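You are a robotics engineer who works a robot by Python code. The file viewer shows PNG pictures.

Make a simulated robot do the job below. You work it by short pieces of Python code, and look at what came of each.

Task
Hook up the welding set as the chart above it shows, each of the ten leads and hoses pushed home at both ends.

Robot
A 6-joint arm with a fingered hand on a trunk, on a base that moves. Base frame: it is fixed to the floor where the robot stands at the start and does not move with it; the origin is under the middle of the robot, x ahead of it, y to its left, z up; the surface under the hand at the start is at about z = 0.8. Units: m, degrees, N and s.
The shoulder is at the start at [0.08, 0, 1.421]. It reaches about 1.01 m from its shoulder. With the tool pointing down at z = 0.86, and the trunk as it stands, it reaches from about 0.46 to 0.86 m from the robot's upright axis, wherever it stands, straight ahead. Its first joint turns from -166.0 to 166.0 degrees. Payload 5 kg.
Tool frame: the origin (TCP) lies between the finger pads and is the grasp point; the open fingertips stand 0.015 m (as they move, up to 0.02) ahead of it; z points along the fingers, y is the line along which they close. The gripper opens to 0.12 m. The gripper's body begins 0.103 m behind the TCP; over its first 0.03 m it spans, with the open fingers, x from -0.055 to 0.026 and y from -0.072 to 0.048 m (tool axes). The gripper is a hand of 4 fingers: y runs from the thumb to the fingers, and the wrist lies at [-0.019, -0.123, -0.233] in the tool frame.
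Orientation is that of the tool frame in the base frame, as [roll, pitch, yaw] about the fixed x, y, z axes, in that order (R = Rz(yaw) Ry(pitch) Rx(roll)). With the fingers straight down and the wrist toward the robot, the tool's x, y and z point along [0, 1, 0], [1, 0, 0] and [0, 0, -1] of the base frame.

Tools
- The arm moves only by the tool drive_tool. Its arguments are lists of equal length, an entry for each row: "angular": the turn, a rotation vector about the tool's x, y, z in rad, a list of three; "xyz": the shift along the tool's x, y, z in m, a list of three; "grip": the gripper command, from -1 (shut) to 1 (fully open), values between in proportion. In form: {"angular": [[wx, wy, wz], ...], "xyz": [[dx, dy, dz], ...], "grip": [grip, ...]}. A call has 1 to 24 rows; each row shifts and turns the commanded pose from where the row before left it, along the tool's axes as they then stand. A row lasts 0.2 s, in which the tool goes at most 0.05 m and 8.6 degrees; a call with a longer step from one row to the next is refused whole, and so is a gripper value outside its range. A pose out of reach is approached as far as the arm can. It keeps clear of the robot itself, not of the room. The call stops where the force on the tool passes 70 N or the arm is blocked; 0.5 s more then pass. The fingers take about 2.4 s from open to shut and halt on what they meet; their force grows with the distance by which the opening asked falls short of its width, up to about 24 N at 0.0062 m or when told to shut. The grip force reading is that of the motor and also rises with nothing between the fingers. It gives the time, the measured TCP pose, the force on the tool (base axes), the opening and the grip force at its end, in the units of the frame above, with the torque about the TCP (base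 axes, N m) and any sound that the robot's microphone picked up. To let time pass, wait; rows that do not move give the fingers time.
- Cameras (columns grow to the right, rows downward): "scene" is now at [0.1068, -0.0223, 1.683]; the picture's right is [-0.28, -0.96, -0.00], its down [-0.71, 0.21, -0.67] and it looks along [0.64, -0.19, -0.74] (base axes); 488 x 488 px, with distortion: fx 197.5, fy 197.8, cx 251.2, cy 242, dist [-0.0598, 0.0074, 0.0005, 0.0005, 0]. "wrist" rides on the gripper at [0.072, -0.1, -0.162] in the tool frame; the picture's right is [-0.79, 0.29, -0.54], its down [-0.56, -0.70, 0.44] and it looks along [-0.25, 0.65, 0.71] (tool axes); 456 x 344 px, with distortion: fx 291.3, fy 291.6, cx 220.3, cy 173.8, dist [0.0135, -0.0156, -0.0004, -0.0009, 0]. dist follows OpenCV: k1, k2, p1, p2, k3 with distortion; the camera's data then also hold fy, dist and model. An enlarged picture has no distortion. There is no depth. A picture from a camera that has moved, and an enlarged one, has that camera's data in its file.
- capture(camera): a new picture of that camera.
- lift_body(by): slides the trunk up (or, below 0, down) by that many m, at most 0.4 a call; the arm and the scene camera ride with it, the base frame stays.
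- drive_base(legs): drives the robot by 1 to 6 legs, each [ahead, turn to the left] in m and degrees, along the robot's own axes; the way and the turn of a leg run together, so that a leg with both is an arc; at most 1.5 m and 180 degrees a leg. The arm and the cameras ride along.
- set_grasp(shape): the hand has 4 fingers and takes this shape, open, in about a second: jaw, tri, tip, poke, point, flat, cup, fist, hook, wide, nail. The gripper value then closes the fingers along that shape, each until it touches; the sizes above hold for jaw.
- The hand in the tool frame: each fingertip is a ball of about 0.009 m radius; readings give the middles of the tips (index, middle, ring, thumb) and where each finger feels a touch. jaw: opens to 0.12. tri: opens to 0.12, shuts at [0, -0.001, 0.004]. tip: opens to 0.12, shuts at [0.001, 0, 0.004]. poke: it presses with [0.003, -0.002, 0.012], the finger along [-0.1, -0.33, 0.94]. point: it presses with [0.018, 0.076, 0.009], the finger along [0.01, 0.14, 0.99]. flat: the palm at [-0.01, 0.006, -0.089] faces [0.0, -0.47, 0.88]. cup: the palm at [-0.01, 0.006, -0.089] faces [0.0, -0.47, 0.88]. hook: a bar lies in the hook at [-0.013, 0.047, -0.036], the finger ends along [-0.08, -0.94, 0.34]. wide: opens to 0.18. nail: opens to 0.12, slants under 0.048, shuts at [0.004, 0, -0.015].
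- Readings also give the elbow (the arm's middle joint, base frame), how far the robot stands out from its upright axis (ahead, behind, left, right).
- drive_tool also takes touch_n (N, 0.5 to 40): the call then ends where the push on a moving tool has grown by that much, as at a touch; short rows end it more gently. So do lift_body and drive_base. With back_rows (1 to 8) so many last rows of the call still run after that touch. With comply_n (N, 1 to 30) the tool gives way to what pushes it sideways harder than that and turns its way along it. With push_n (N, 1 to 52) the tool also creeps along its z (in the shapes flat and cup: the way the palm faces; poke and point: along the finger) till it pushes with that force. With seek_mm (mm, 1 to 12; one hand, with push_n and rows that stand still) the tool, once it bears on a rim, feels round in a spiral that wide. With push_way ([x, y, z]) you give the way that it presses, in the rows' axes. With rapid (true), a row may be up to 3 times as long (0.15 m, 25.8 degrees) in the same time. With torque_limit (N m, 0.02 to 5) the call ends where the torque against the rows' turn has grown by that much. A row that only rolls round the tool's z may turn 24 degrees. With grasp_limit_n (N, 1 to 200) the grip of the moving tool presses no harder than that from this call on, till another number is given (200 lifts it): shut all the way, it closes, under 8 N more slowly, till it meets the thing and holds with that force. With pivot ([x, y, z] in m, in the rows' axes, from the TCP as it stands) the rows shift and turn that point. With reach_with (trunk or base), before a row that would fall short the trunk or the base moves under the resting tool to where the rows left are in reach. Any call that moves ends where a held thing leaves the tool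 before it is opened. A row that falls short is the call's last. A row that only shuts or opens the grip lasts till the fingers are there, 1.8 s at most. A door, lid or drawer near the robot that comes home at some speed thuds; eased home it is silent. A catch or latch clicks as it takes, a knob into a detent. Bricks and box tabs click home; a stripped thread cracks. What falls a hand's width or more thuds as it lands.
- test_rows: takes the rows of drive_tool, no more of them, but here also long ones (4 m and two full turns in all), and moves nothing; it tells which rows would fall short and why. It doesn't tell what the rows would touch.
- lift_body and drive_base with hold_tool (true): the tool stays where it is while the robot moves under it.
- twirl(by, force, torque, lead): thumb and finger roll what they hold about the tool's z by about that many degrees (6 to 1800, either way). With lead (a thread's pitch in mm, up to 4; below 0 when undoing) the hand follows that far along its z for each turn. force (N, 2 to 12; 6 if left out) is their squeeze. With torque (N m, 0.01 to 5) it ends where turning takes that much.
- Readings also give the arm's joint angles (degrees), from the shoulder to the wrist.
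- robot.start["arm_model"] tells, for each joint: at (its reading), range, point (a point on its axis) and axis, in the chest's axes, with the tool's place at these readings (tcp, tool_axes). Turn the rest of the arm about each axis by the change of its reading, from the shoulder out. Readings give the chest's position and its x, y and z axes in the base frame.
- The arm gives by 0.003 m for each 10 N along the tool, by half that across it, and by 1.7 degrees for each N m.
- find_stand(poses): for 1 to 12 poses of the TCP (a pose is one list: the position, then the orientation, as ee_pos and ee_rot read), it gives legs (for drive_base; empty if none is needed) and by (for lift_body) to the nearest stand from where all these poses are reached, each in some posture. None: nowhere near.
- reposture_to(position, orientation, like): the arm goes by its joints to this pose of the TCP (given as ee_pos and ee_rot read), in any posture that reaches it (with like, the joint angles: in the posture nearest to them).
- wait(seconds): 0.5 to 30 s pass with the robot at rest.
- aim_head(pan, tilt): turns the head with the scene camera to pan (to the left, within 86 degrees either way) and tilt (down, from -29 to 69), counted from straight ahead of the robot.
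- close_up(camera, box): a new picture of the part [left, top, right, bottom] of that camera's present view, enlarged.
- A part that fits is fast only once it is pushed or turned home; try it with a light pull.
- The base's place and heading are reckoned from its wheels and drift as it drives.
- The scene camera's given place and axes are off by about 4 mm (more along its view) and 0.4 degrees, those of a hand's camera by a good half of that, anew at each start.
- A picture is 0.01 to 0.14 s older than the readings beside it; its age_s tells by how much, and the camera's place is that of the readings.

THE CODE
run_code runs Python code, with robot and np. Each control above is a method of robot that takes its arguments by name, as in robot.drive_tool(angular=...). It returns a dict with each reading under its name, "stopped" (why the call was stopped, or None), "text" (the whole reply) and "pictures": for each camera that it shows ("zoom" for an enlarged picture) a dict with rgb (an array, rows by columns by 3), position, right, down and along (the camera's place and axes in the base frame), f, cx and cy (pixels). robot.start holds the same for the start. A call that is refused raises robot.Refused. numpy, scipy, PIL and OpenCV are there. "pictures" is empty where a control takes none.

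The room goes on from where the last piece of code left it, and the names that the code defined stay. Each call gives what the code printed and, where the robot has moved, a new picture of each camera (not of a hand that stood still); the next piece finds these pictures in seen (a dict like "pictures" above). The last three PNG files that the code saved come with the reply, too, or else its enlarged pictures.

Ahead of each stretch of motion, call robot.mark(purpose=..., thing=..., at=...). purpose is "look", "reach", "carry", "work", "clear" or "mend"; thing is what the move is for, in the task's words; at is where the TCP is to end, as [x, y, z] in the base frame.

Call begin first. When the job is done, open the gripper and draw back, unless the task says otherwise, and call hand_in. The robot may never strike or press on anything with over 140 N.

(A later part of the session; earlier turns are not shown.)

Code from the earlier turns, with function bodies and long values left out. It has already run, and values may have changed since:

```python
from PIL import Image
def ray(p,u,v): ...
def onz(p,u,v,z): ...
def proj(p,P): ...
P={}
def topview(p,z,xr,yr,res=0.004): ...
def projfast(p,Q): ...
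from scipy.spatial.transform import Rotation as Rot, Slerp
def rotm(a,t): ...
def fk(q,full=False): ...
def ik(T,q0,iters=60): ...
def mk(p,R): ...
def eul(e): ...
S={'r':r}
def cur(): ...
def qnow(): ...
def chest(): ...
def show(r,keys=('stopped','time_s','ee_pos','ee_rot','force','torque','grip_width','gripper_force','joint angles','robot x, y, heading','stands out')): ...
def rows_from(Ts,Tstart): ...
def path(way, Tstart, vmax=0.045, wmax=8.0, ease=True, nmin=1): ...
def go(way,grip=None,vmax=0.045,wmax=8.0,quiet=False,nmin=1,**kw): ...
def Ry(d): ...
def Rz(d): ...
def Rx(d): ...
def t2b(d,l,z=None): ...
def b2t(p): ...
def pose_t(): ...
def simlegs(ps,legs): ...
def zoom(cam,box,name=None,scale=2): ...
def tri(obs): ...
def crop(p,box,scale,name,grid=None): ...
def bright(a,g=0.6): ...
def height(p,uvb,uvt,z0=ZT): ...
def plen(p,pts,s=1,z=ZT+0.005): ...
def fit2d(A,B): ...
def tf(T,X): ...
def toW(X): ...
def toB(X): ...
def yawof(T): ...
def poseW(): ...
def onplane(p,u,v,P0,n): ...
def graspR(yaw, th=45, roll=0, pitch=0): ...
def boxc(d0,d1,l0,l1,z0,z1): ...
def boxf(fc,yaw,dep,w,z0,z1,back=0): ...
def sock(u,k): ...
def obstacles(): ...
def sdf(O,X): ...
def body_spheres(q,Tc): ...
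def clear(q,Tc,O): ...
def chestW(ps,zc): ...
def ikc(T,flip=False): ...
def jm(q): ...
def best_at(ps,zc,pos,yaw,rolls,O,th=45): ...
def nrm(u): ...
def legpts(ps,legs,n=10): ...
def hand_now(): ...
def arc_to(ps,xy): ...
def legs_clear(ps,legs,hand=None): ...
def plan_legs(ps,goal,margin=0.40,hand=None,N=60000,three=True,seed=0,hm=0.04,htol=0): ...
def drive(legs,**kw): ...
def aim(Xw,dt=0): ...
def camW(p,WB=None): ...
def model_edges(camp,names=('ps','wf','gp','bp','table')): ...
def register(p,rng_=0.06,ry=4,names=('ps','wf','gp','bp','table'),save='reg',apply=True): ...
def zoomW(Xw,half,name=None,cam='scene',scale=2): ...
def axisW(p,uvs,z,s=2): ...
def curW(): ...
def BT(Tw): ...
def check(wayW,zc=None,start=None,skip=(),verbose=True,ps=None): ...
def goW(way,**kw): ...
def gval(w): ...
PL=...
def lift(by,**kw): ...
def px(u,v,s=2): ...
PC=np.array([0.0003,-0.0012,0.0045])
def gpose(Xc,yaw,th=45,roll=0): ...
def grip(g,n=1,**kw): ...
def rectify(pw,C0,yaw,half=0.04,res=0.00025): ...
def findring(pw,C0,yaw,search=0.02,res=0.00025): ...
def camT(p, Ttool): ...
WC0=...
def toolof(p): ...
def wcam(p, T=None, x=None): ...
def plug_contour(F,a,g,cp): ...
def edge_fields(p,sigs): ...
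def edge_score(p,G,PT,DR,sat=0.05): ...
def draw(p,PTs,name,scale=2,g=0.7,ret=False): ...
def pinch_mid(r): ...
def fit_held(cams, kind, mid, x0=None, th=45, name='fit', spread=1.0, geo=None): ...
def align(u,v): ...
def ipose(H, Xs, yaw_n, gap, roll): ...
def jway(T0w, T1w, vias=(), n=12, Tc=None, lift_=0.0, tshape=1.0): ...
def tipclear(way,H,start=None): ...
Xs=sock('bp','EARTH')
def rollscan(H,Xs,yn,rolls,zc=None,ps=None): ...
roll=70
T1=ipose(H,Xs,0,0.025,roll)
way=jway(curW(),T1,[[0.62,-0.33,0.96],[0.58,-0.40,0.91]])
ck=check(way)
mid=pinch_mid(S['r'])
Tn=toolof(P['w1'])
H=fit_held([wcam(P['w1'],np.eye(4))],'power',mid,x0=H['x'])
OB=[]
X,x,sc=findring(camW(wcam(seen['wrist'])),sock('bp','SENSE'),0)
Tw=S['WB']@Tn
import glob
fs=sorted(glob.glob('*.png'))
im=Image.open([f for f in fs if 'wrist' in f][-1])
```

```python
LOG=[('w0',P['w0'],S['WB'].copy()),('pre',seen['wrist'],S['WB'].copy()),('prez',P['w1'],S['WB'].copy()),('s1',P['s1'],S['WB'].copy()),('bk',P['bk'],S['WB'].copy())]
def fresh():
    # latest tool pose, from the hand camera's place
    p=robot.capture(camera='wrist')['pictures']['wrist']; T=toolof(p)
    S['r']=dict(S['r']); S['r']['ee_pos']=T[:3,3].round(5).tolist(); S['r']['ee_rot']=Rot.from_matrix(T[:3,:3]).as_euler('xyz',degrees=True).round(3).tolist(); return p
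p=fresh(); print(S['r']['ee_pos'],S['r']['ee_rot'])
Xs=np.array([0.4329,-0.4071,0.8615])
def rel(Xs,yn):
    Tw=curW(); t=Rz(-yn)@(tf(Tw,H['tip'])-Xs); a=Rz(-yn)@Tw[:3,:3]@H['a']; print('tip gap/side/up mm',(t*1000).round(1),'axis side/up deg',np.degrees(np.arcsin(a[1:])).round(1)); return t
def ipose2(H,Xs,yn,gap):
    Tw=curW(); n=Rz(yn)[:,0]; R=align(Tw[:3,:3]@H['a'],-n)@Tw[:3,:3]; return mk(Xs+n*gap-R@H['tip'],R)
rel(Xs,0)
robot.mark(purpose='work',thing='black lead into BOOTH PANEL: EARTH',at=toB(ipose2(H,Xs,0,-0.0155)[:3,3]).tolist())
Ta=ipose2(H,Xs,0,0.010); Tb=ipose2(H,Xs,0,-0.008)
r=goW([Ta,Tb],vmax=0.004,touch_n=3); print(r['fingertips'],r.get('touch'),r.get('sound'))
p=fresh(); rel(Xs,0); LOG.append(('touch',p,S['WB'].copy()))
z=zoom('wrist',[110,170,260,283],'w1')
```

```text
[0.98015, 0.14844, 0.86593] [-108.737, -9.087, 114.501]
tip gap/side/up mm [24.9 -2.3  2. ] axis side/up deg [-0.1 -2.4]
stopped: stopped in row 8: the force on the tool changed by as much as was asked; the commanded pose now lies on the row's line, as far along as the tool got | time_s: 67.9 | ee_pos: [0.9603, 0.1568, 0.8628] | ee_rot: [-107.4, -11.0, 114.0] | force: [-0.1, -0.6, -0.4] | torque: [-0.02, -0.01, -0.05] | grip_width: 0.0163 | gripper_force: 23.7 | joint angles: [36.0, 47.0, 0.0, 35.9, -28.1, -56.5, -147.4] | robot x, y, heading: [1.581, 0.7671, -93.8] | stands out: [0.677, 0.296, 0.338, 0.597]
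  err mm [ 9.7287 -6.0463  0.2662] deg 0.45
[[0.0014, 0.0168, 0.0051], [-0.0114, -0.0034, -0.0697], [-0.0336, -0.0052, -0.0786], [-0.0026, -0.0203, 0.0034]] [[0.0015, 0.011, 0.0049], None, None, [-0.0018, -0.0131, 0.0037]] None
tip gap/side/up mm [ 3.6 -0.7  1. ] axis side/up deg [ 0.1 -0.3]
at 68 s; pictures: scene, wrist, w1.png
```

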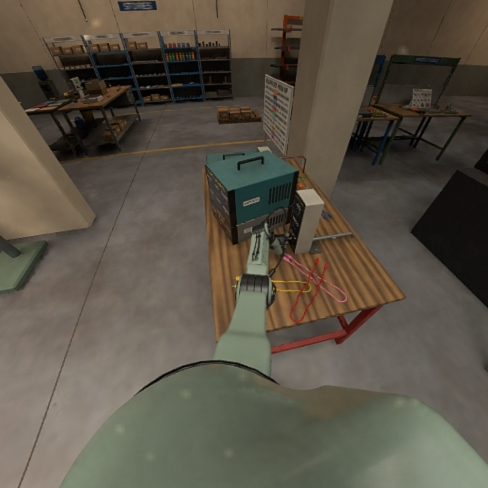

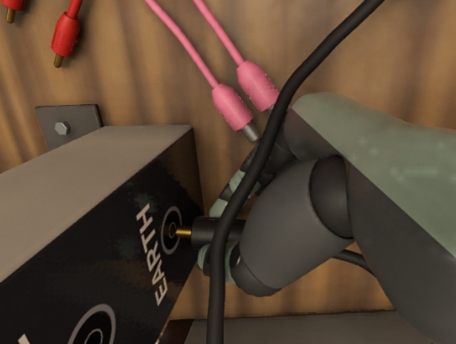

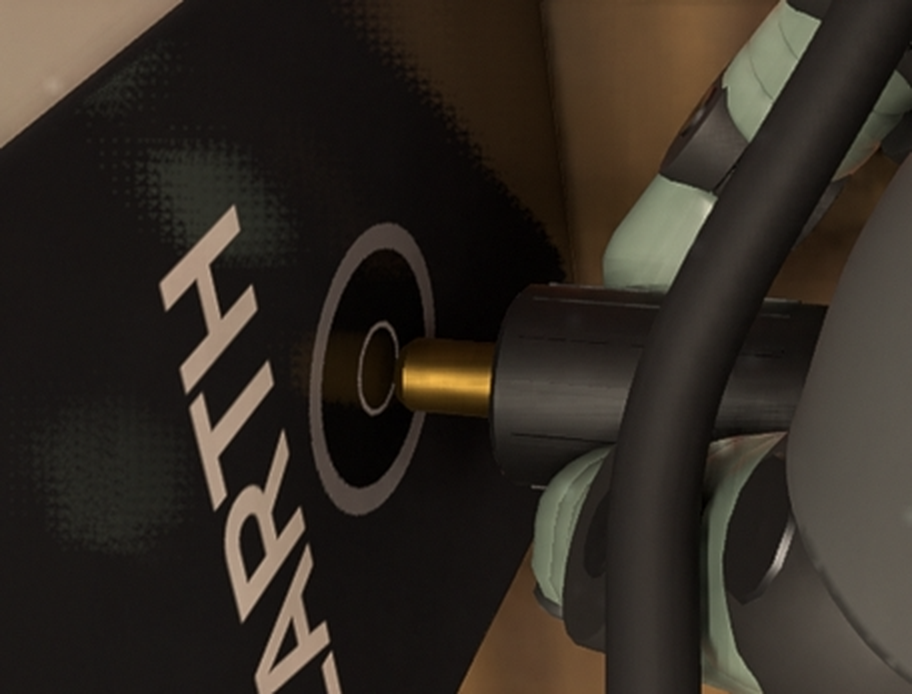

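```python
H2=fit_held([wcam(P['w1'],np.eye(4))],'power',pinch_mid(S['r']),x0=H['x'],spread=0.4)
pw=camW(wcam(P['w1'])); Tw=curW(); tipW=tf(Tw,H2['tip']); print('tip',tipW,'cam',pw['position'])
for dd in (0.4329,tipW[0]):
    X,x,sc=findring(pw,np.r_[dd,Xs[1:]],0); print(X,x,sc)
z=zoom('wrist',[140,205,210,258],'w2')
a=bright(z['rgb'],0.45); Image.fromarray(a).resize((912,688),Image.BICUBIC).save('w2.png')
z=zoomW(Xs,40,'s1')
```

```text
held [ 0.6 -0.3 14.1 -2.6 -2.3] score 0.57 tip [ 0.0197 -0.0018  0.0262]
tip [ 0.437  -0.409   0.8614] cam [ 0.523  -0.2866  1.0199]
[ 0.4329 -0.4073  0.8617] [-0.0002  0.0002  1.001 ] 0.8882525463081213
[ 0.437  -0.4018  0.8689] [0.0053 0.0074 0.9536] 0.8877246246372321
at 68 s; pictures: fit.png, w2.png, s1.png
```

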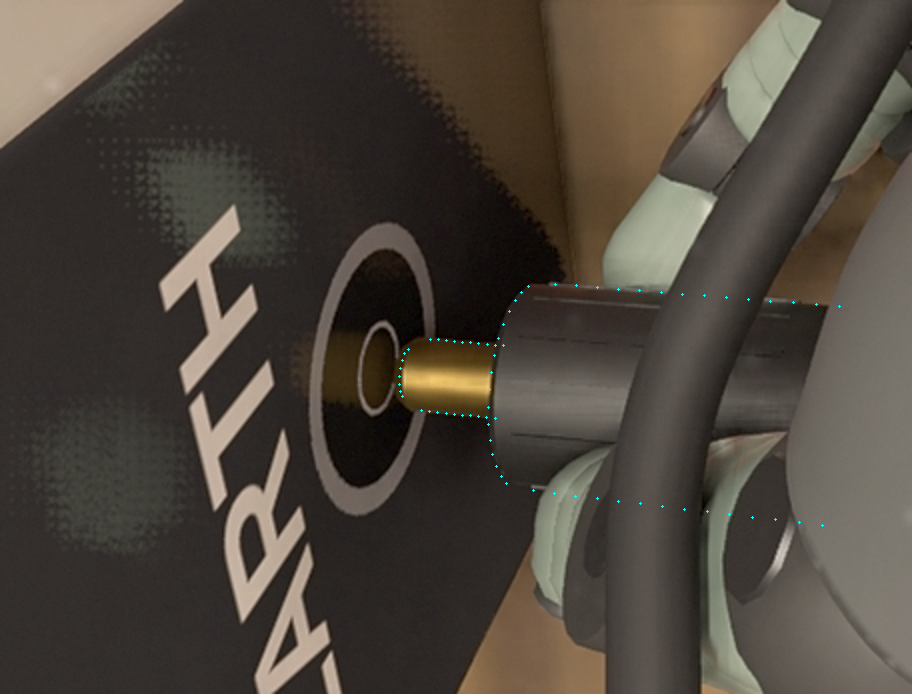

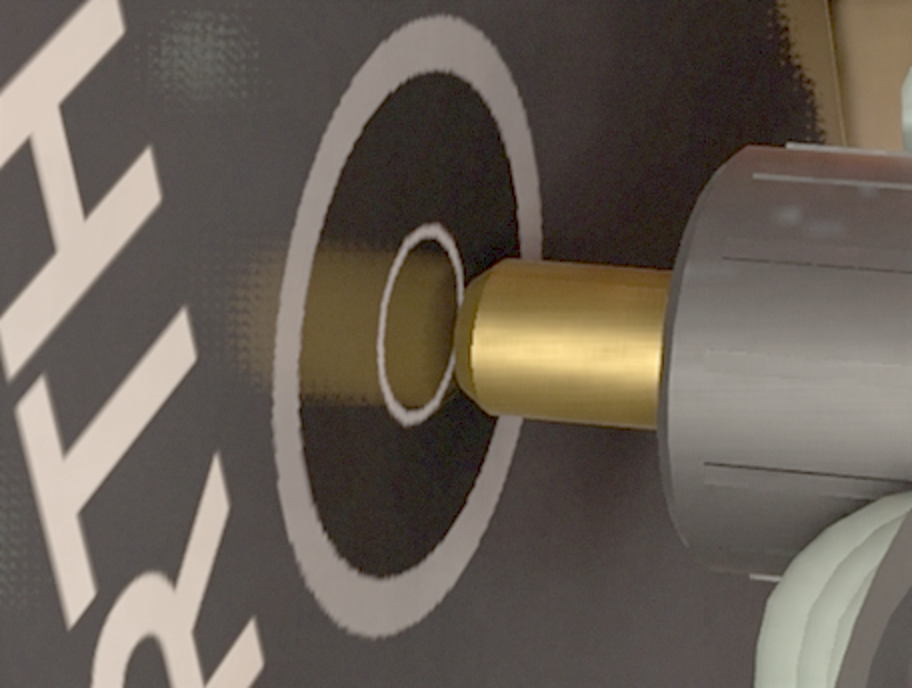

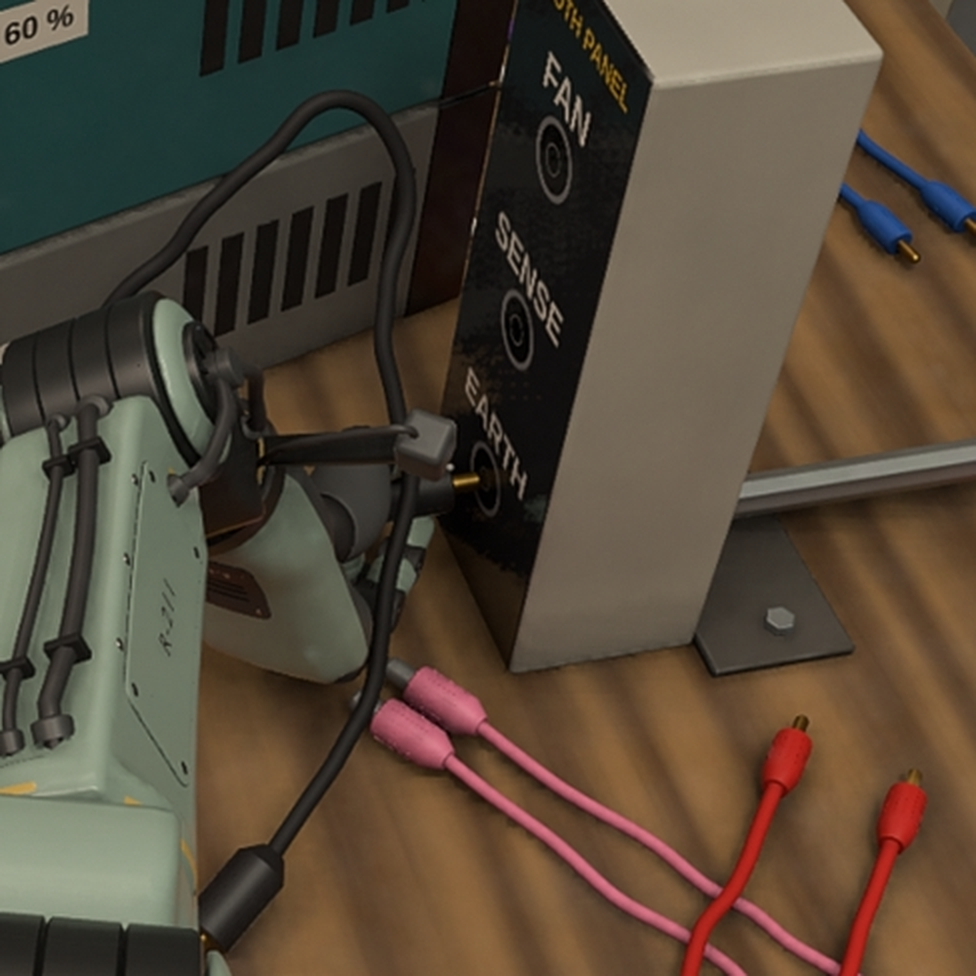

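```python
t0=tf(curW(),H['tip']); Xs=t0+[-0.0005,0.0043,0.0055]; print(Xs)
Ta=ipose2(H,Xs,0,0.003); Tb=ipose2(H,Xs,0,-0.008)
r=goW([Ta,Tb],vmax=0.003,touch_n=4); print(r['fingertips'],r.get('touch'),r.get('sound'))
p=fresh(); rel(Xs,0)
z=zoom('wrist',[140,205,210,258],'w2')
a=bright(z['rgb'],0.45); Image.fromarray(a).resize((912,688),Image.BICUBIC).save('w2.png')
```

```text
[ 0.436  -0.4035  0.868 ]
stopped: stopped in row 8: the force on the tool changed by as much as was asked; the commanded pose now lies on the row's line, as far along as the tool got | time_s: 70.2 | ee_pos: [0.9586, 0.1635, 0.8696] | ee_rot: [-107.1, -11.4, 114.6] | force: [1.2, 0.1, -0.2] | torque: [0.03, 0.04, -0.06] | grip_width: 0.0163 | gripper_force: 23.6 | joint angles: [36.4, 45.5, 0.0, 39.4, -27.7, -57.8, -149.3] | robot x, y, heading: [1.581, 0.767, -93.8] | stands out: [0.672, 0.296, 0.338, 0.6]
  err mm [ 3.7803 -1.5182  0.5791] deg 0.59
[[0.0014, 0.0168, 0.0051], [-0.0114, -0.0034, -0.0697], [-0.0336, -0.0052, -0.0786], [-0.0026, -0.0203, 0.0034]] [[0.0012, 0.0108, 0.0049], None, None, [-0.0021, -0.0128, 0.0032]] None
tip gap/side/up mm [-2.9  0.4 -1.8] axis side/up deg [-0.2  0.2]
at 70 s; pictures: scene, wrist, w2.png
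```

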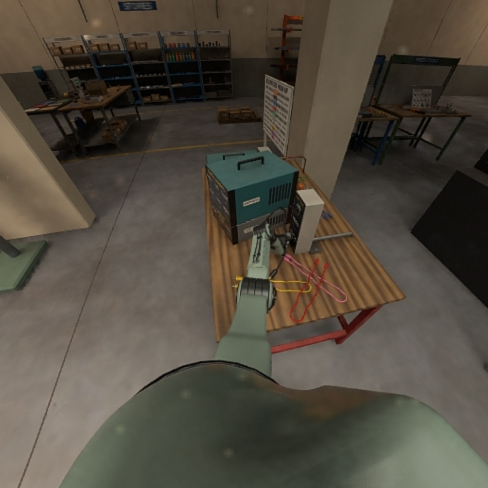

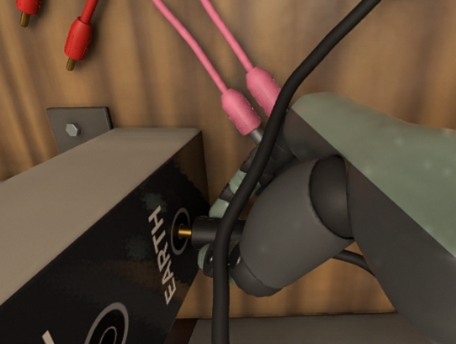

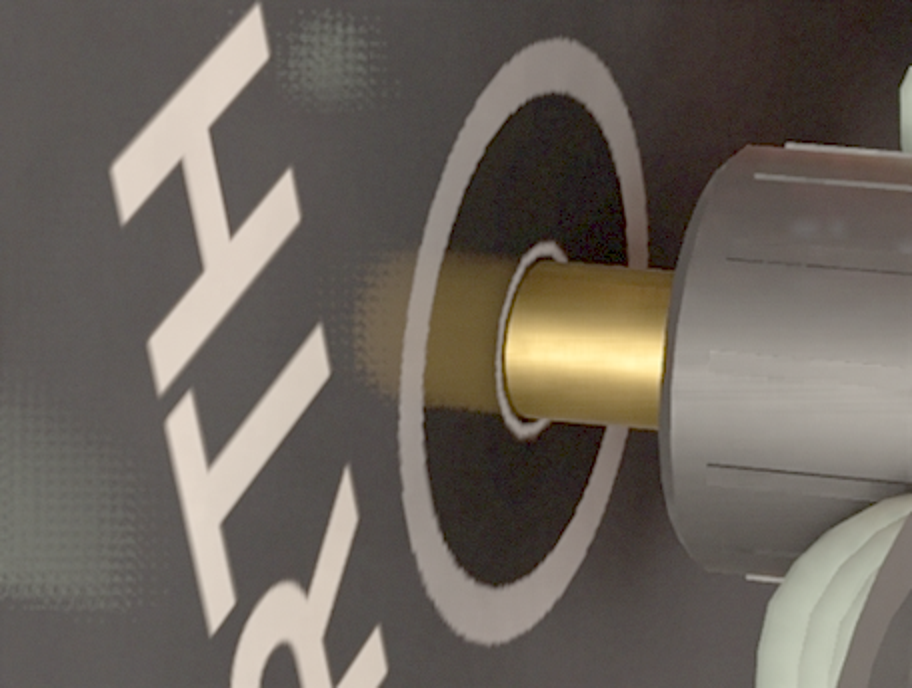

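```python
def shiftW(v):
    T=curW(); T[:3,3]+=v; return T
r=goW(shiftW([-0.020,0,0]),vmax=0.003,touch_n=20); print(r['text'])
p=fresh(); rel(Xs,0)
z=zoom('wrist',[140,190,240,265],'w2')
a=bright(z['rgb'],0.45); Image.fromarray(a).resize((912,688),Image.BICUBIC).save('w2.png')
```

```text
stopped: stopped in row 8: the force on the tool changed by as much as was asked; the commanded pose now lies on the row's line, as far along as the tool got | time_s: 72.3 | ee_pos: [0.9561, 0.164, 0.8678] | ee_rot: [-107.2, -11.4, 115.0] | force: [6.6, -1.3, 0.1] | torque: [-0.01, 0.01, -0.05] | grip_width: 0.0164 | gripper_force: 24.1 | joint angles: [36.9, 45.7, 0.0, 39.0, -27.2, -57.3, -150.2] | robot x, y, heading: [1.581, 0.767, -93.8] | stands out: [0.671, 0.296, 0.338, 0.602]
  err mm [14.8778 -7.1367  0.71  ] deg 0.62
time_s: 72.3
ee_pos: [0.9561, 0.164, 0.8678]
ee_rot: [-107.2, -11.4, 115.0]
force: [6.6, -1.3, 0.1]
torque: [-0.01, 0.01, -0.05]
grip_width: 0.0164
gripper_force: 24.1
shape: tip
fingertips: [[0.0014, 0.0168, 0.0051], [-0.0114, -0.0034, -0.0697], [-0.0336, -0.0052, -0.0786], [-0.005, -0.019, 0.0024]]
touch: [[0.0003, 0.0106, 0.005], -, -, [-0.0027, -0.0132, 0.0028]]
joint angles: [36.9, 45.7, 0.0, 39.0, -27.2, -57.3, -150.2]
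elbow: [1.3644, 0.4466, 1.1153]
joints allow a turn about the tool's z of: [110.0, -10.0]
trunk travel left (down, up): [-0.652, 0.188]
robot x, y, heading: [1.581, 0.767, -93.8]
stands out: [0.671, 0.296, 0.338, 0.602]
chest position: [1.5819, 0.7652, 1.3741]
chest axes: [[-0.0681, -0.9977, -0.0004], [0.9977, -0.0681, -0.0012], [0.0012, -0.0005, 1.0]]
head pan, tilt: [-29.9, 46.8]
stopped in row 8: the force on the tool changed by as much as was asked; the commanded pose now lies on the row's line, as far along as the tool got
tip gap/side/up mm [-6.3  0.5 -1.5] axis side/up deg [-0.7  0.2]
at 72 s; pictures: scene, wrist, w2.png
```

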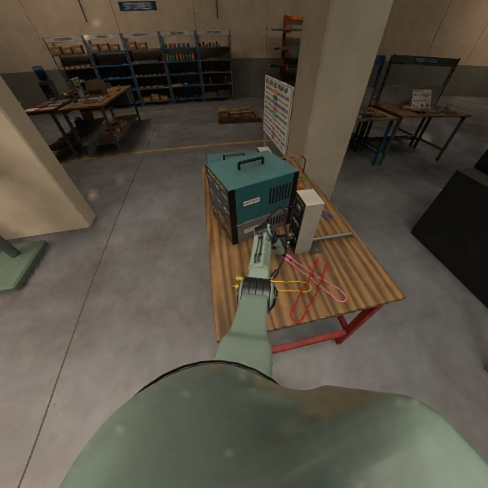

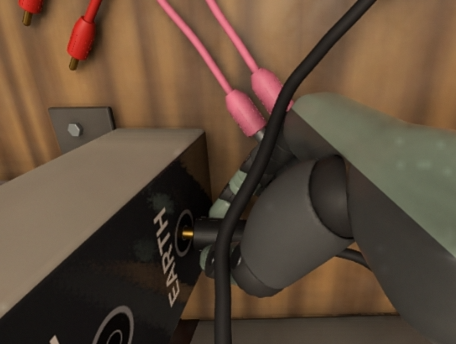

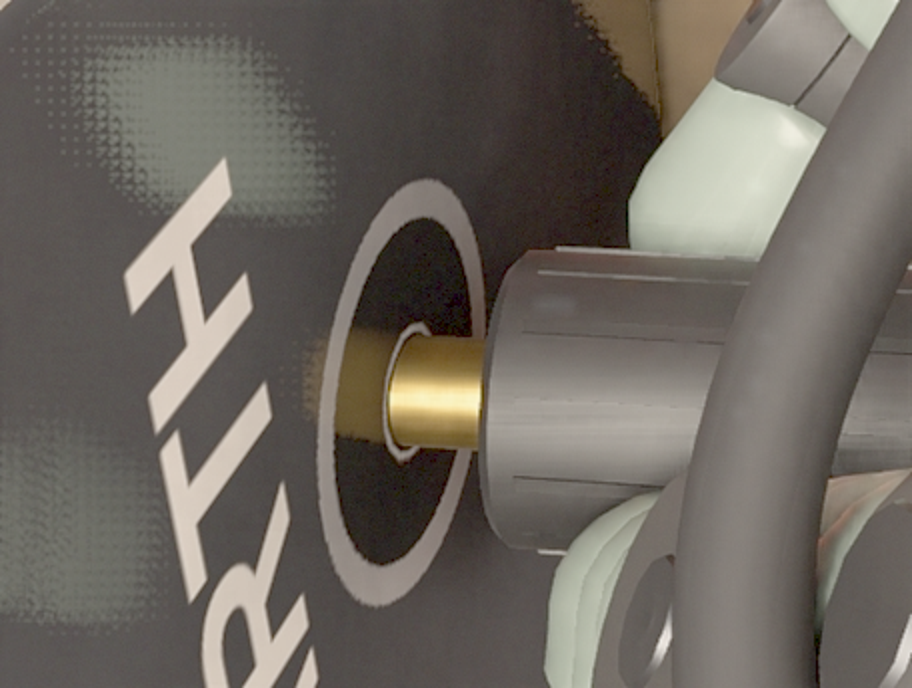

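```python
def push(n,rows,yn,**kw):
    way=(curW()[:3,:3].T@(-Rz(yn)[:,0])).tolist()
    r=robot.drive_tool(angular=[[0,0,0]]*rows,xyz=[[0,0,0]]*rows,grip=[S['grip']]*rows,push_n=n,push_way=way,**kw); S['r']=r
    show(r,('stopped','time_s','ee_pos','force','torque','grip_width','gripper_force','fingertips','touch')); print([l for l in r['text'].split('\n') if ':' not in l or 'sound' in l or 'heard' in l or 'mean' in l]); return r
def wz(box=(140,190,240,265),name='w2',g=0.45):
    z=zoom('wrist',box); P[name]=z; Image.fromarray(bright(z['rgb'],g)).resize((912,688),Image.BICUBIC).save(name+'.png'); return z
r=push(28,5,0)
p=fresh(); rel(Xs,0); wz()
```

```text
stopped: None | time_s: 73.5 | ee_pos: [0.953, 0.1656, 0.8681] | force: [25.9, -6.5, 0.7] | torque: [-0.12, -0.08, -0.03] | grip_width: 0.0165 | gripper_force: 24.1 | fingertips: [[0.0014, 0.0168, 0.0051], [-0.0114, -0.0034, -0.0697], [-0.0336, -0.0052, -0.0786], [-0.0071, -0.019, 0.0025]] | touch: [[0.0005, 0.0113, 0.0045], None, None, [-0.005, -0.0117, 0.0015]]
['mean force: [18.68, -4.23, 0.66]']
tip gap/side/up mm [-8.3  2.  -2.6] axis side/up deg [-0.7  0. ]
at 74 s; pictures: scene, wrist, w2.png
```

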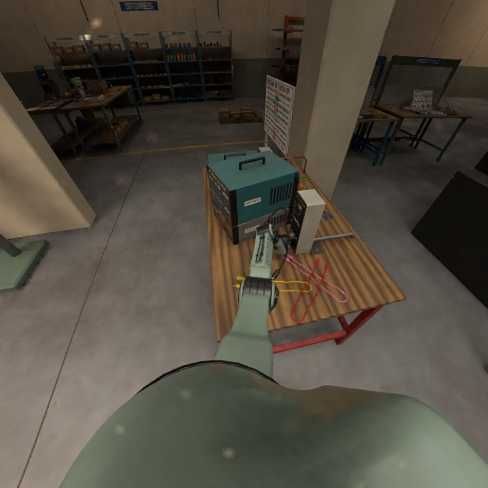

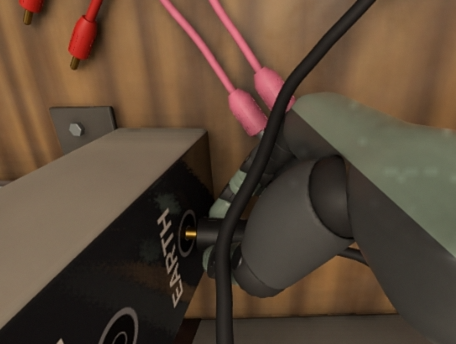

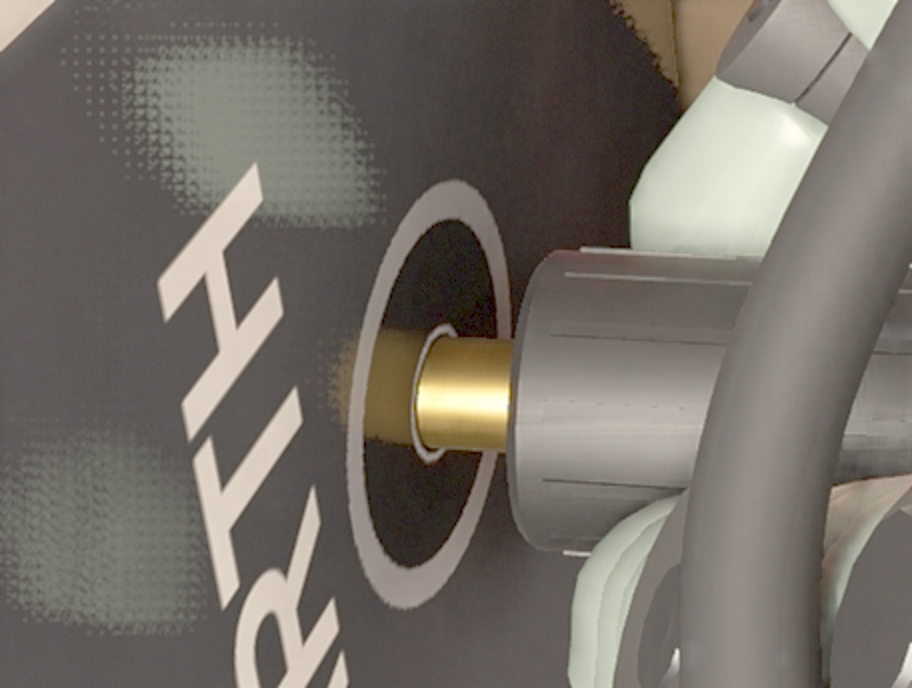

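```python
z=wz((150,195,226,252),'w2')
pt=wcam(z,np.eye(4)); Tw=curW()
mid=pinch_mid(S['r']); print(mid)
for pit in (-12,-6,0,6):
    x0=H['x'].copy(); x0[4]=pit
    Hh=fit_held([pt],'power',mid,x0=x0,spread=0.3,name='fit' if pit==-6 else None); print(Tw[:3,:3]@Hh['a'],tf(Tw,Hh['F']))
pw=camW(wcam(z)); print(findring(pw,Xs,0))
```

```text
[-0.0023 -0.0002  0.003 ]
held [ 0.5 -0.3 13.4 -5.1 -1.5] score 0.50 tip [ 0.0173 -0.0023  0.0241]
[-0.9989 -0.0475  0.0045] [ 0.4468 -0.4023  0.8648]
held [ 0.4 -0.  13.5 -6.2 -0. ] score 0.53 tip [ 0.0181 -0.003   0.0234]
[-0.9991 -0.029   0.0324] [ 0.4467 -0.4019  0.8654]
held [ 0.2  0.3 13.4 -7.6  1.5] score 0.54 tip [ 0.0188 -0.0039  0.0225]
[-0.9979 -0.0128  0.0639] [ 0.4468 -0.4014  0.8661]
held [ 0.2  0.2 13.5 -7.6  1.5] score 0.54 tip [ 0.0188 -0.0038  0.0226]
[-0.9979 -0.012   0.0643] [ 0.4467 -0.4014  0.866 ]
(array([ 0.436 , -0.4023,  0.8638]), array([ 0.0012, -0.0042,  0.9519]), np.float64(0.7817816367931271))
at 74 s; pictures: w2.png, fit.png
```

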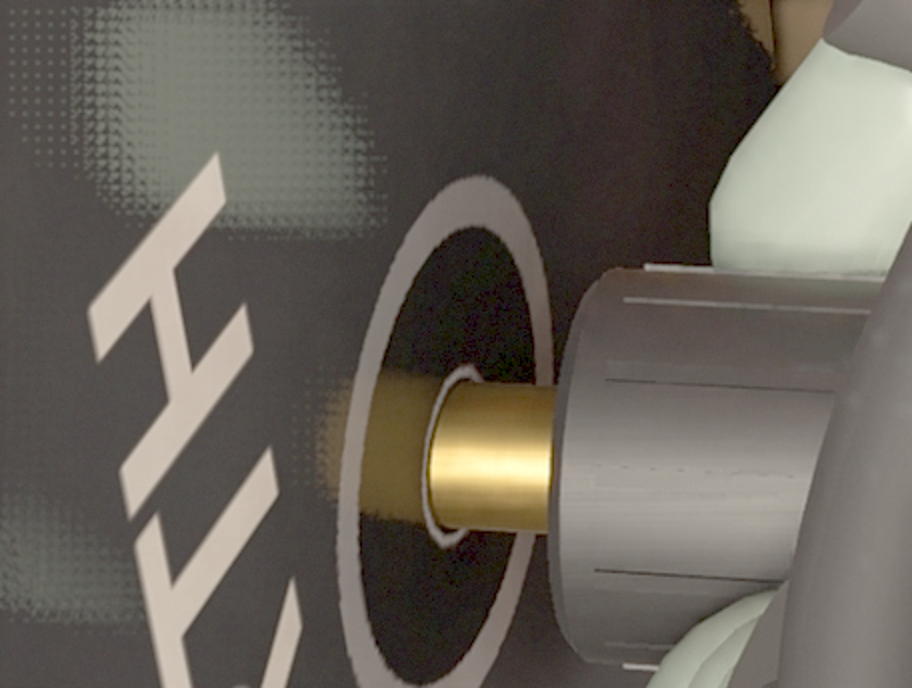

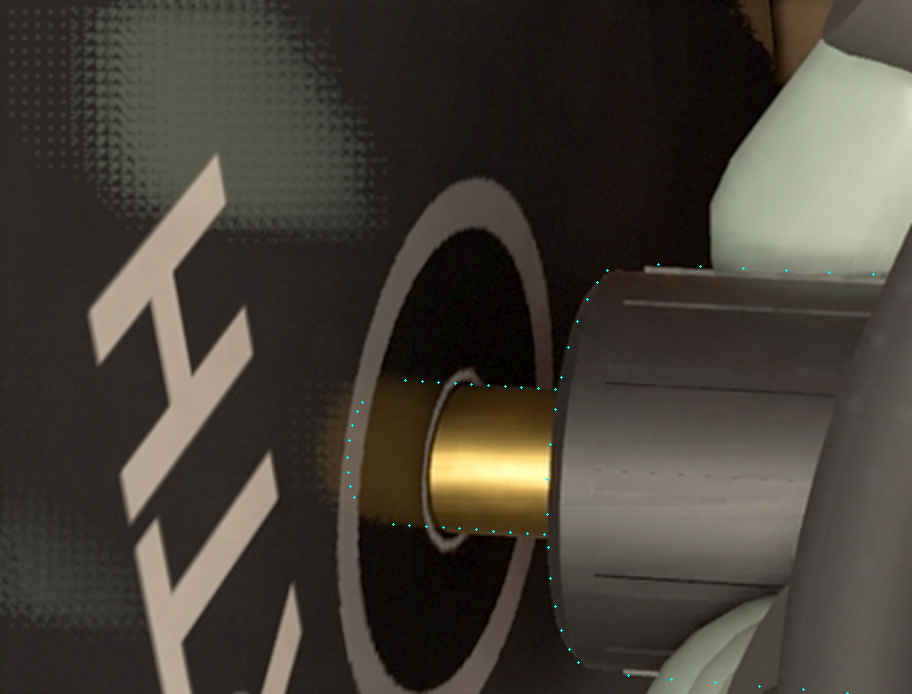

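```python
r=push(36,6,0); print(r['text'])
p=fresh(); rel(Xs,0); wz((150,190,250,265))
```

```text
stopped: None | time_s: 75.0 | ee_pos: [0.9487, 0.1677, 0.8681] | force: [31.2, -7.1, 4.2] | torque: [-0.19, -0.1, 0.06] | grip_width: 0.0166 | gripper_force: 23.7 | fingertips: [[0.0014, 0.0168, 0.0051], [-0.0114, -0.0034, -0.0697], [-0.0336, -0.0052, -0.0786], [-0.0101, -0.0174, 0.0024]] | touch: [[0.0001, 0.0109, 0.0055], None, None, [-0.0085, -0.0122, 0.0025]]
['mean force: [31.56, -6.85, 3.54]']
time_s: 75.0
ee_pos: [0.9487, 0.1677, 0.8681]
ee_rot: [-107.0, -10.7, 115.1]
force: [31.2, -7.1, 4.2]
mean force: [31.56, -6.85, 3.54]
torque: [-0.19, -0.1, 0.06]
grip_width: 0.0166
gripper_force: 23.7
shape: tip
fingertips: [[0.0014, 0.0168, 0.0051], [-0.0114, -0.0034, -0.0697], [-0.0336, -0.0052, -0.0786], [-0.0101, -0.0174, 0.0024]]
touch: [[0.0001, 0.0109, 0.0055], -, -, [-0.0085, -0.0122, 0.0025]]
joint angles: [38.1, 46.4, 0.0, 37.4, -26.3, -55.7, -150.8]
elbow: [1.3603, 0.4468, 1.1209]
joints allow a turn about the tool's z of: [100.0, -10.0]
trunk travel left (down, up): [-0.652, 0.188]
robot x, y, heading: [1.581, 0.767, -93.7]
stands out: [0.671, 0.296, 0.338, 0.607]
chest position: [1.585, 0.7655, 1.3733]
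chest axes: [[-0.0661, -0.9978, -0.0003], [0.9978, -0.0661, -0.0039], [0.0039, -0.0006, 1.0]]
head pan, tilt: [-29.9, 46.8]
tip gap/side/up mm [-14.   -0.1  -1.4] axis side/up deg [-0.8 -0.1]
at 75 s; pictures: scene, wrist, w2.png
```

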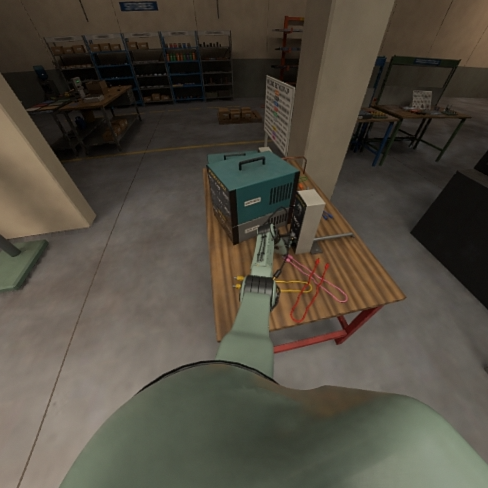

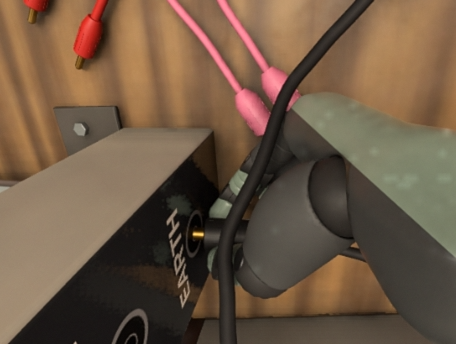

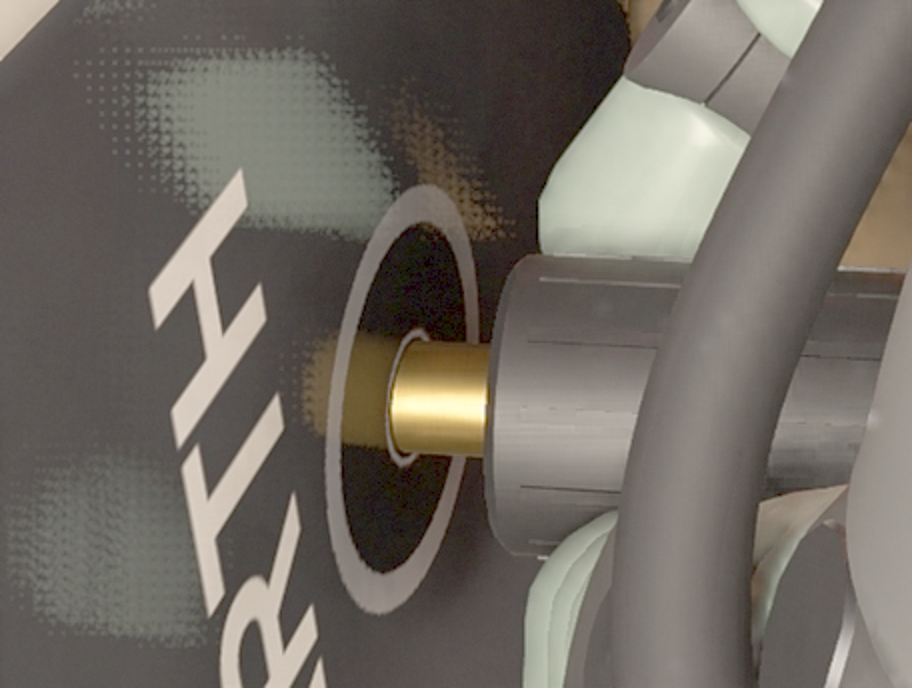

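```python
def FW(r=None):
    r=S['r'] if r is None else r; R=S['WB'][:3,:3]; f=r.get('mean force') or r['force']; print('  F W',(R@np.array(f)).round(1),'T W',(R@np.array(r['torque'])).round(3),'tips',r['fingertips'][0],r['fingertips'][3])
def step(vW,rotW=(0,0,0),n=1,hold=2,about=None,**kw):
    R=curW()[:3,:3]; x=(R.T@np.array(vW,float)/n).tolist(); w=(R.T@np.radians(rotW)/n).tolist()
    if about is not None: kw['pivot']=list(map(float,about))
    r=robot.drive_tool(angular=[w]*n+[[0,0,0]]*hold,xyz=[x]*n+[[0,0,0]]*hold,grip=[S['grip']]*(n+hold),**kw); S['r']=r
    print('  ',r['stopped'],r['time_s'],'TCP W',curW()[:3,3],{k:v for k,v in r.items() if 'sound' in k or 'heard' in k}); FW(r); return r
r=step([0.011,0,0],n=3)
r=step([0.005,0,0],n=2)
p=fresh(); rel(Xs,0); wz((150,190,250,265))
```

```text
None 76.1 TCP W [ 0.4552 -0.3991  0.8677] {}
  F W [16.2  2.7  1.6] T W [-0.018 -0.115  0.01 ] tips [0.0014, 0.0168, 0.0051] [-0.0087, -0.018, 0.0022]
   None 77.0 TCP W [ 0.4552 -0.4004  0.8691] {}
  F W [ 7.4  1.3 -0.1] T W [0.002 0.022 0.   ] tips [0.0014, 0.0168, 0.0051] [-0.0085, -0.019, 0.002]
tip gap/side/up mm [-12.1   1.2  -1.4] axis side/up deg [-0.3  0.2]
at 77 s; pictures: scene, wrist, w2.png
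```

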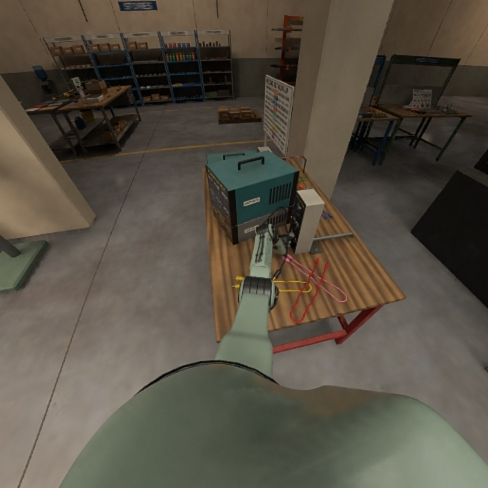

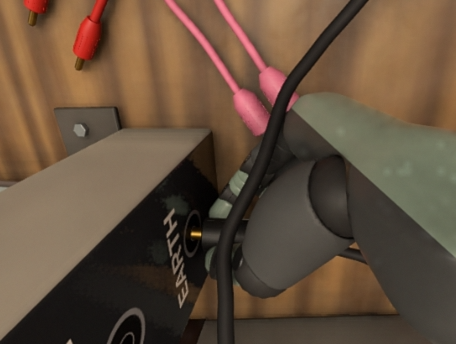

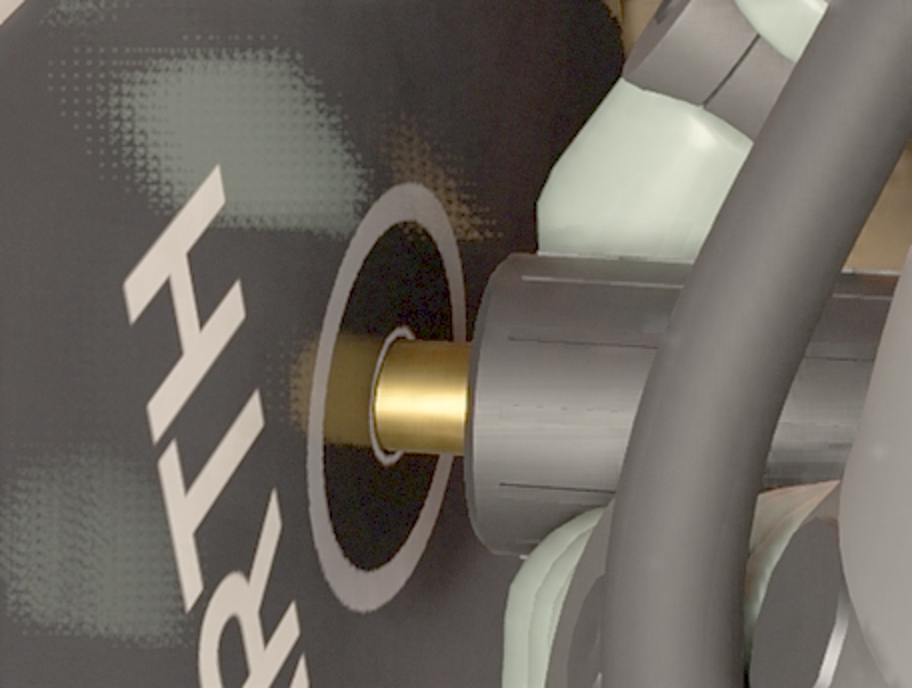

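```python
Xs=np.array([0.436,-0.4030,0.8662])
piv=tf(np.linalg.inv(curW()),Xs); print(piv)
r=step([0,0,0],(8,0,0),n=2,about=piv)
r=step([0,0,0],(8,0,0),n=2,about=piv)
p=fresh(); rel(Xs,0); wz((150,190,250,265))
```

```text
[ 0.0119 -0.0016  0.0175]
   None 77.9 TCP W [ 0.4564 -0.4006  0.8695] {}
  F W [9.7 3.7 2. ] T W [-0.104 -0.01   0.03 ] tips [0.0014, 0.0168, 0.0051] [-0.0071, -0.019, 0.0021]
   None 78.6 TCP W [ 0.4562 -0.4009  0.8692] {}
  F W [11.5  5.4  5. ] T W [-0.117 -0.004  0.02 ] tips [0.0014, 0.0168, 0.0051] [-0.0071, -0.019, 0.0021]
tip gap/side/up mm [-11.9  -0.6   0.9] axis side/up deg [-0.4  0.3]
at 79 s; pictures: scene, wrist, w2.png
```

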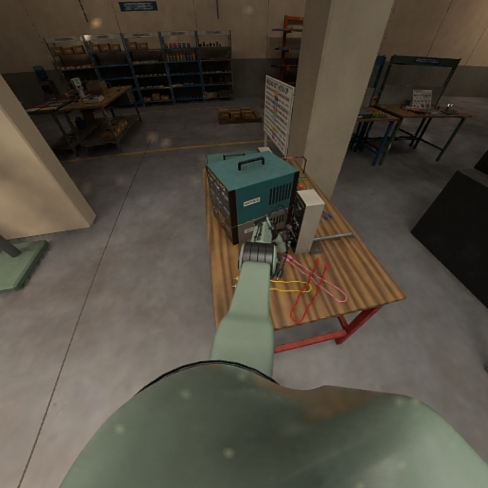

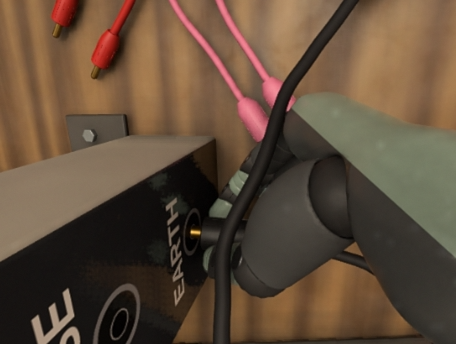

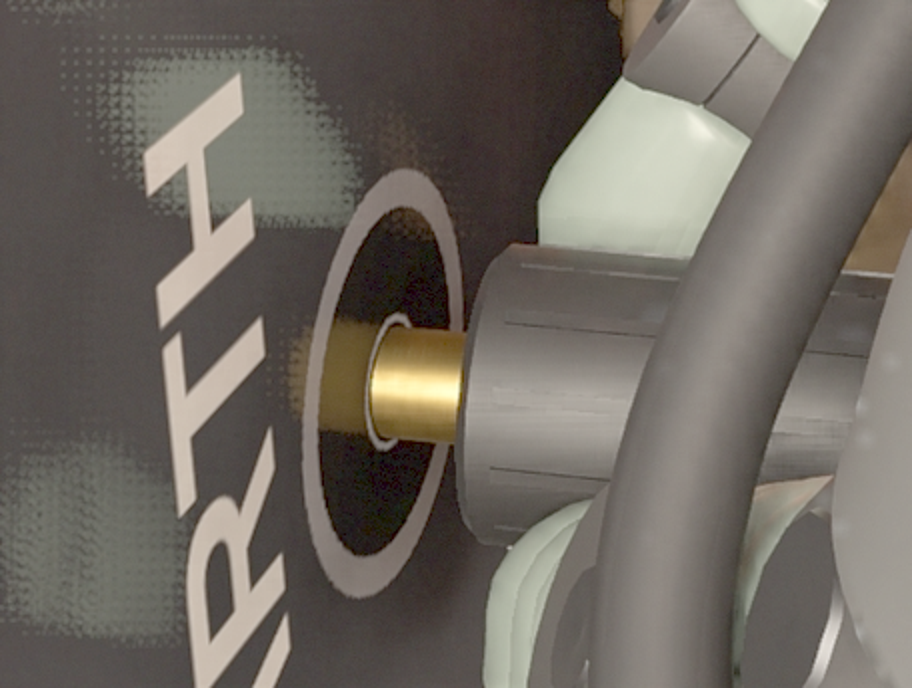

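```python
def twistpush(n,degs,yn,Xs,**kw):
    Tw=curW(); ax=Tw[:3,:3].T@(-Rz(yn)[:,0]); piv=tf(np.linalg.inv(Tw),Xs)
    r=robot.drive_tool(angular=[(ax*np.radians(d)).tolist() for d in degs],xyz=[[0,0,0]]*len(degs),grip=[S['grip']]*len(degs),push_n=n,push_way=ax.tolist(),pivot=piv.tolist(),**kw); S['r']=r
    print('  ',r['stopped'],r['time_s'],'TCP W',curW()[:3,3],{k:v for k,v in r.items() if 'sound' in k or 'heard' in k}); FW(r); return r
r=step([0,0.003,0.003],n=1); 
r=twistpush(22,[0,0,3,3,3,3,3,3,0,0],0,Xs,comply_n=2)
print(r['text'])
p=fresh(); rel(Xs,0); wz((150,190,250,265))
```

```text
None 79.7 TCP W [ 0.455  -0.3998  0.8703] {}
  F W [ 5.6 -2.7 -2.7] T W [-0.007 -0.035  0.04 ] tips [0.002, 0.017, 0.0048] [-0.0071, -0.019, 0.0021]
   None 81.8 TCP W [ 0.4522 -0.3976  0.868 ] {}
  F W [20.8 -1.4 -0.3] T W [ 0.131 -0.163  0.03 ] tips [0.002, 0.0159, 0.0046] [-0.0095, -0.0189, 0.0023]
time_s: 81.8
ee_pos: [0.9477, 0.1709, 0.868]
ee_rot: [-100.8, -4.3, 114.0]
force: [18.1, -9.0, -1.0]
mean force: [18.72, -9.14, -0.29]
torque: [0.06, -0.2, 0.03]
grip_width: 0.0159
gripper_force: 24.1
shape: tip
fingertips: [[0.002, 0.0159, 0.0046], [-0.0114, -0.0034, -0.0697], [-0.0336, -0.0052, -0.0786], [-0.0095, -0.0189, 0.0023]]
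touch: [[-0.0001, 0.0112, 0.0054], -, -, [-0.0075, -0.0127, 0.0016]]
joint angles: [39.1, 40.2, 0.0, 46.7, -24.0, -50.6, -149.2]
elbow: [1.377, 0.4746, 1.0881]
joints allow a turn about the tool's z of: [80.0, -30.0]
trunk travel left (down, up): [-0.652, 0.188]
robot x, y, heading: [1.581, 0.767, -93.7]
stands out: [0.667, 0.296, 0.338, 0.609]
chest position: [1.5825, 0.7655, 1.3725]
chest axes: [[-0.0665, -0.9978, -0.0009], [0.9978, -0.0665, -0.002], [0.002, -0.001, 1.0]]
head pan, tilt: [-29.9, 46.8]
tip gap/side/up mm [-16.3   2.1   0.1] axis side/up deg [-0.5 -0.5]
at 82 s; pictures: scene, wrist, w2.png
```

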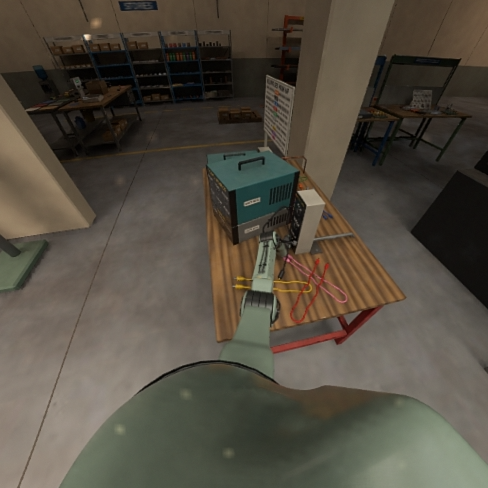

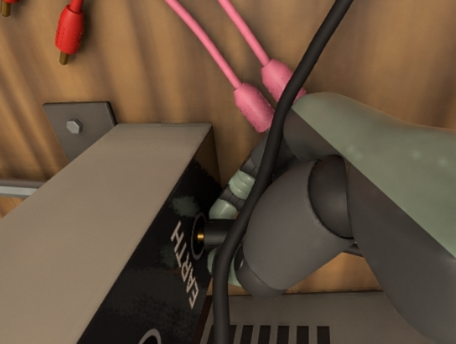

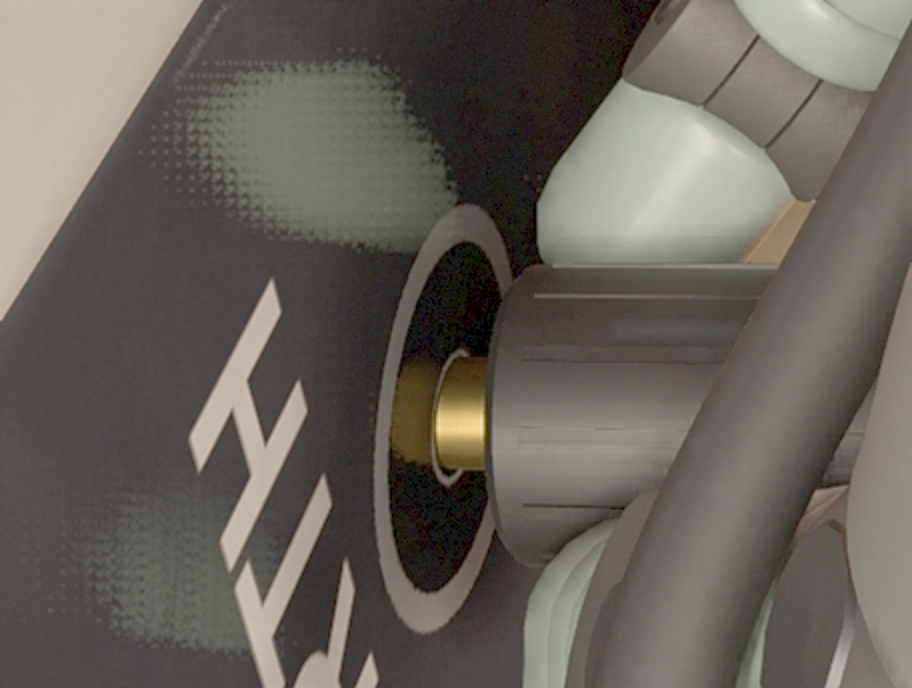

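```python
robot.mark(purpose='mend',thing='black plug: grip farther back to push it home',at=toB(curW()[:3,3]+[0.022,0,0]).tolist())
r=step([0.013,0,0],n=2,hold=1)
r=grip(gval(0.034))
p=fresh(); z=wz((140,180,260,270),'w1')
pw=camW(wcam(z)); print(findring(pw,Xs,0)); print('Pc',tf(curW(),PC))
z=zoomW(Xs,40,'s1')
```

```text
None 82.6 TCP W [ 0.4545 -0.3979  0.8689] {}
  F W [ 3.3 -3.2 -3.8] T W [ 0.128 -0.077  0.01 ] tips [0.002, 0.0159, 0.0046] [-0.0082, -0.0192, 0.002]
stopped: None | time_s: 84.8 | ee_pos: [0.9477, 0.17, 0.8681] | force: [-0.6, 0.0, 0.0] | grip_width: 0.0363 | gripper_force: 0.0 | fingertips: [[0.0006, 0.0266, 0.0051], [-0.012, -0.004, -0.0558], [-0.0328, -0.0081, -0.0656], [-0.0001, -0.028, 0.0036]] | touch: None
(array([ 0.436 , -0.4056,  0.8654]), array([-0.0026, -0.0008,  0.9593]), np.float64(0.538333493680044))
Pc [ 0.4517 -0.4009  0.8687]
at 85 s; pictures: scene, wrist, w1.png, s1.png
```

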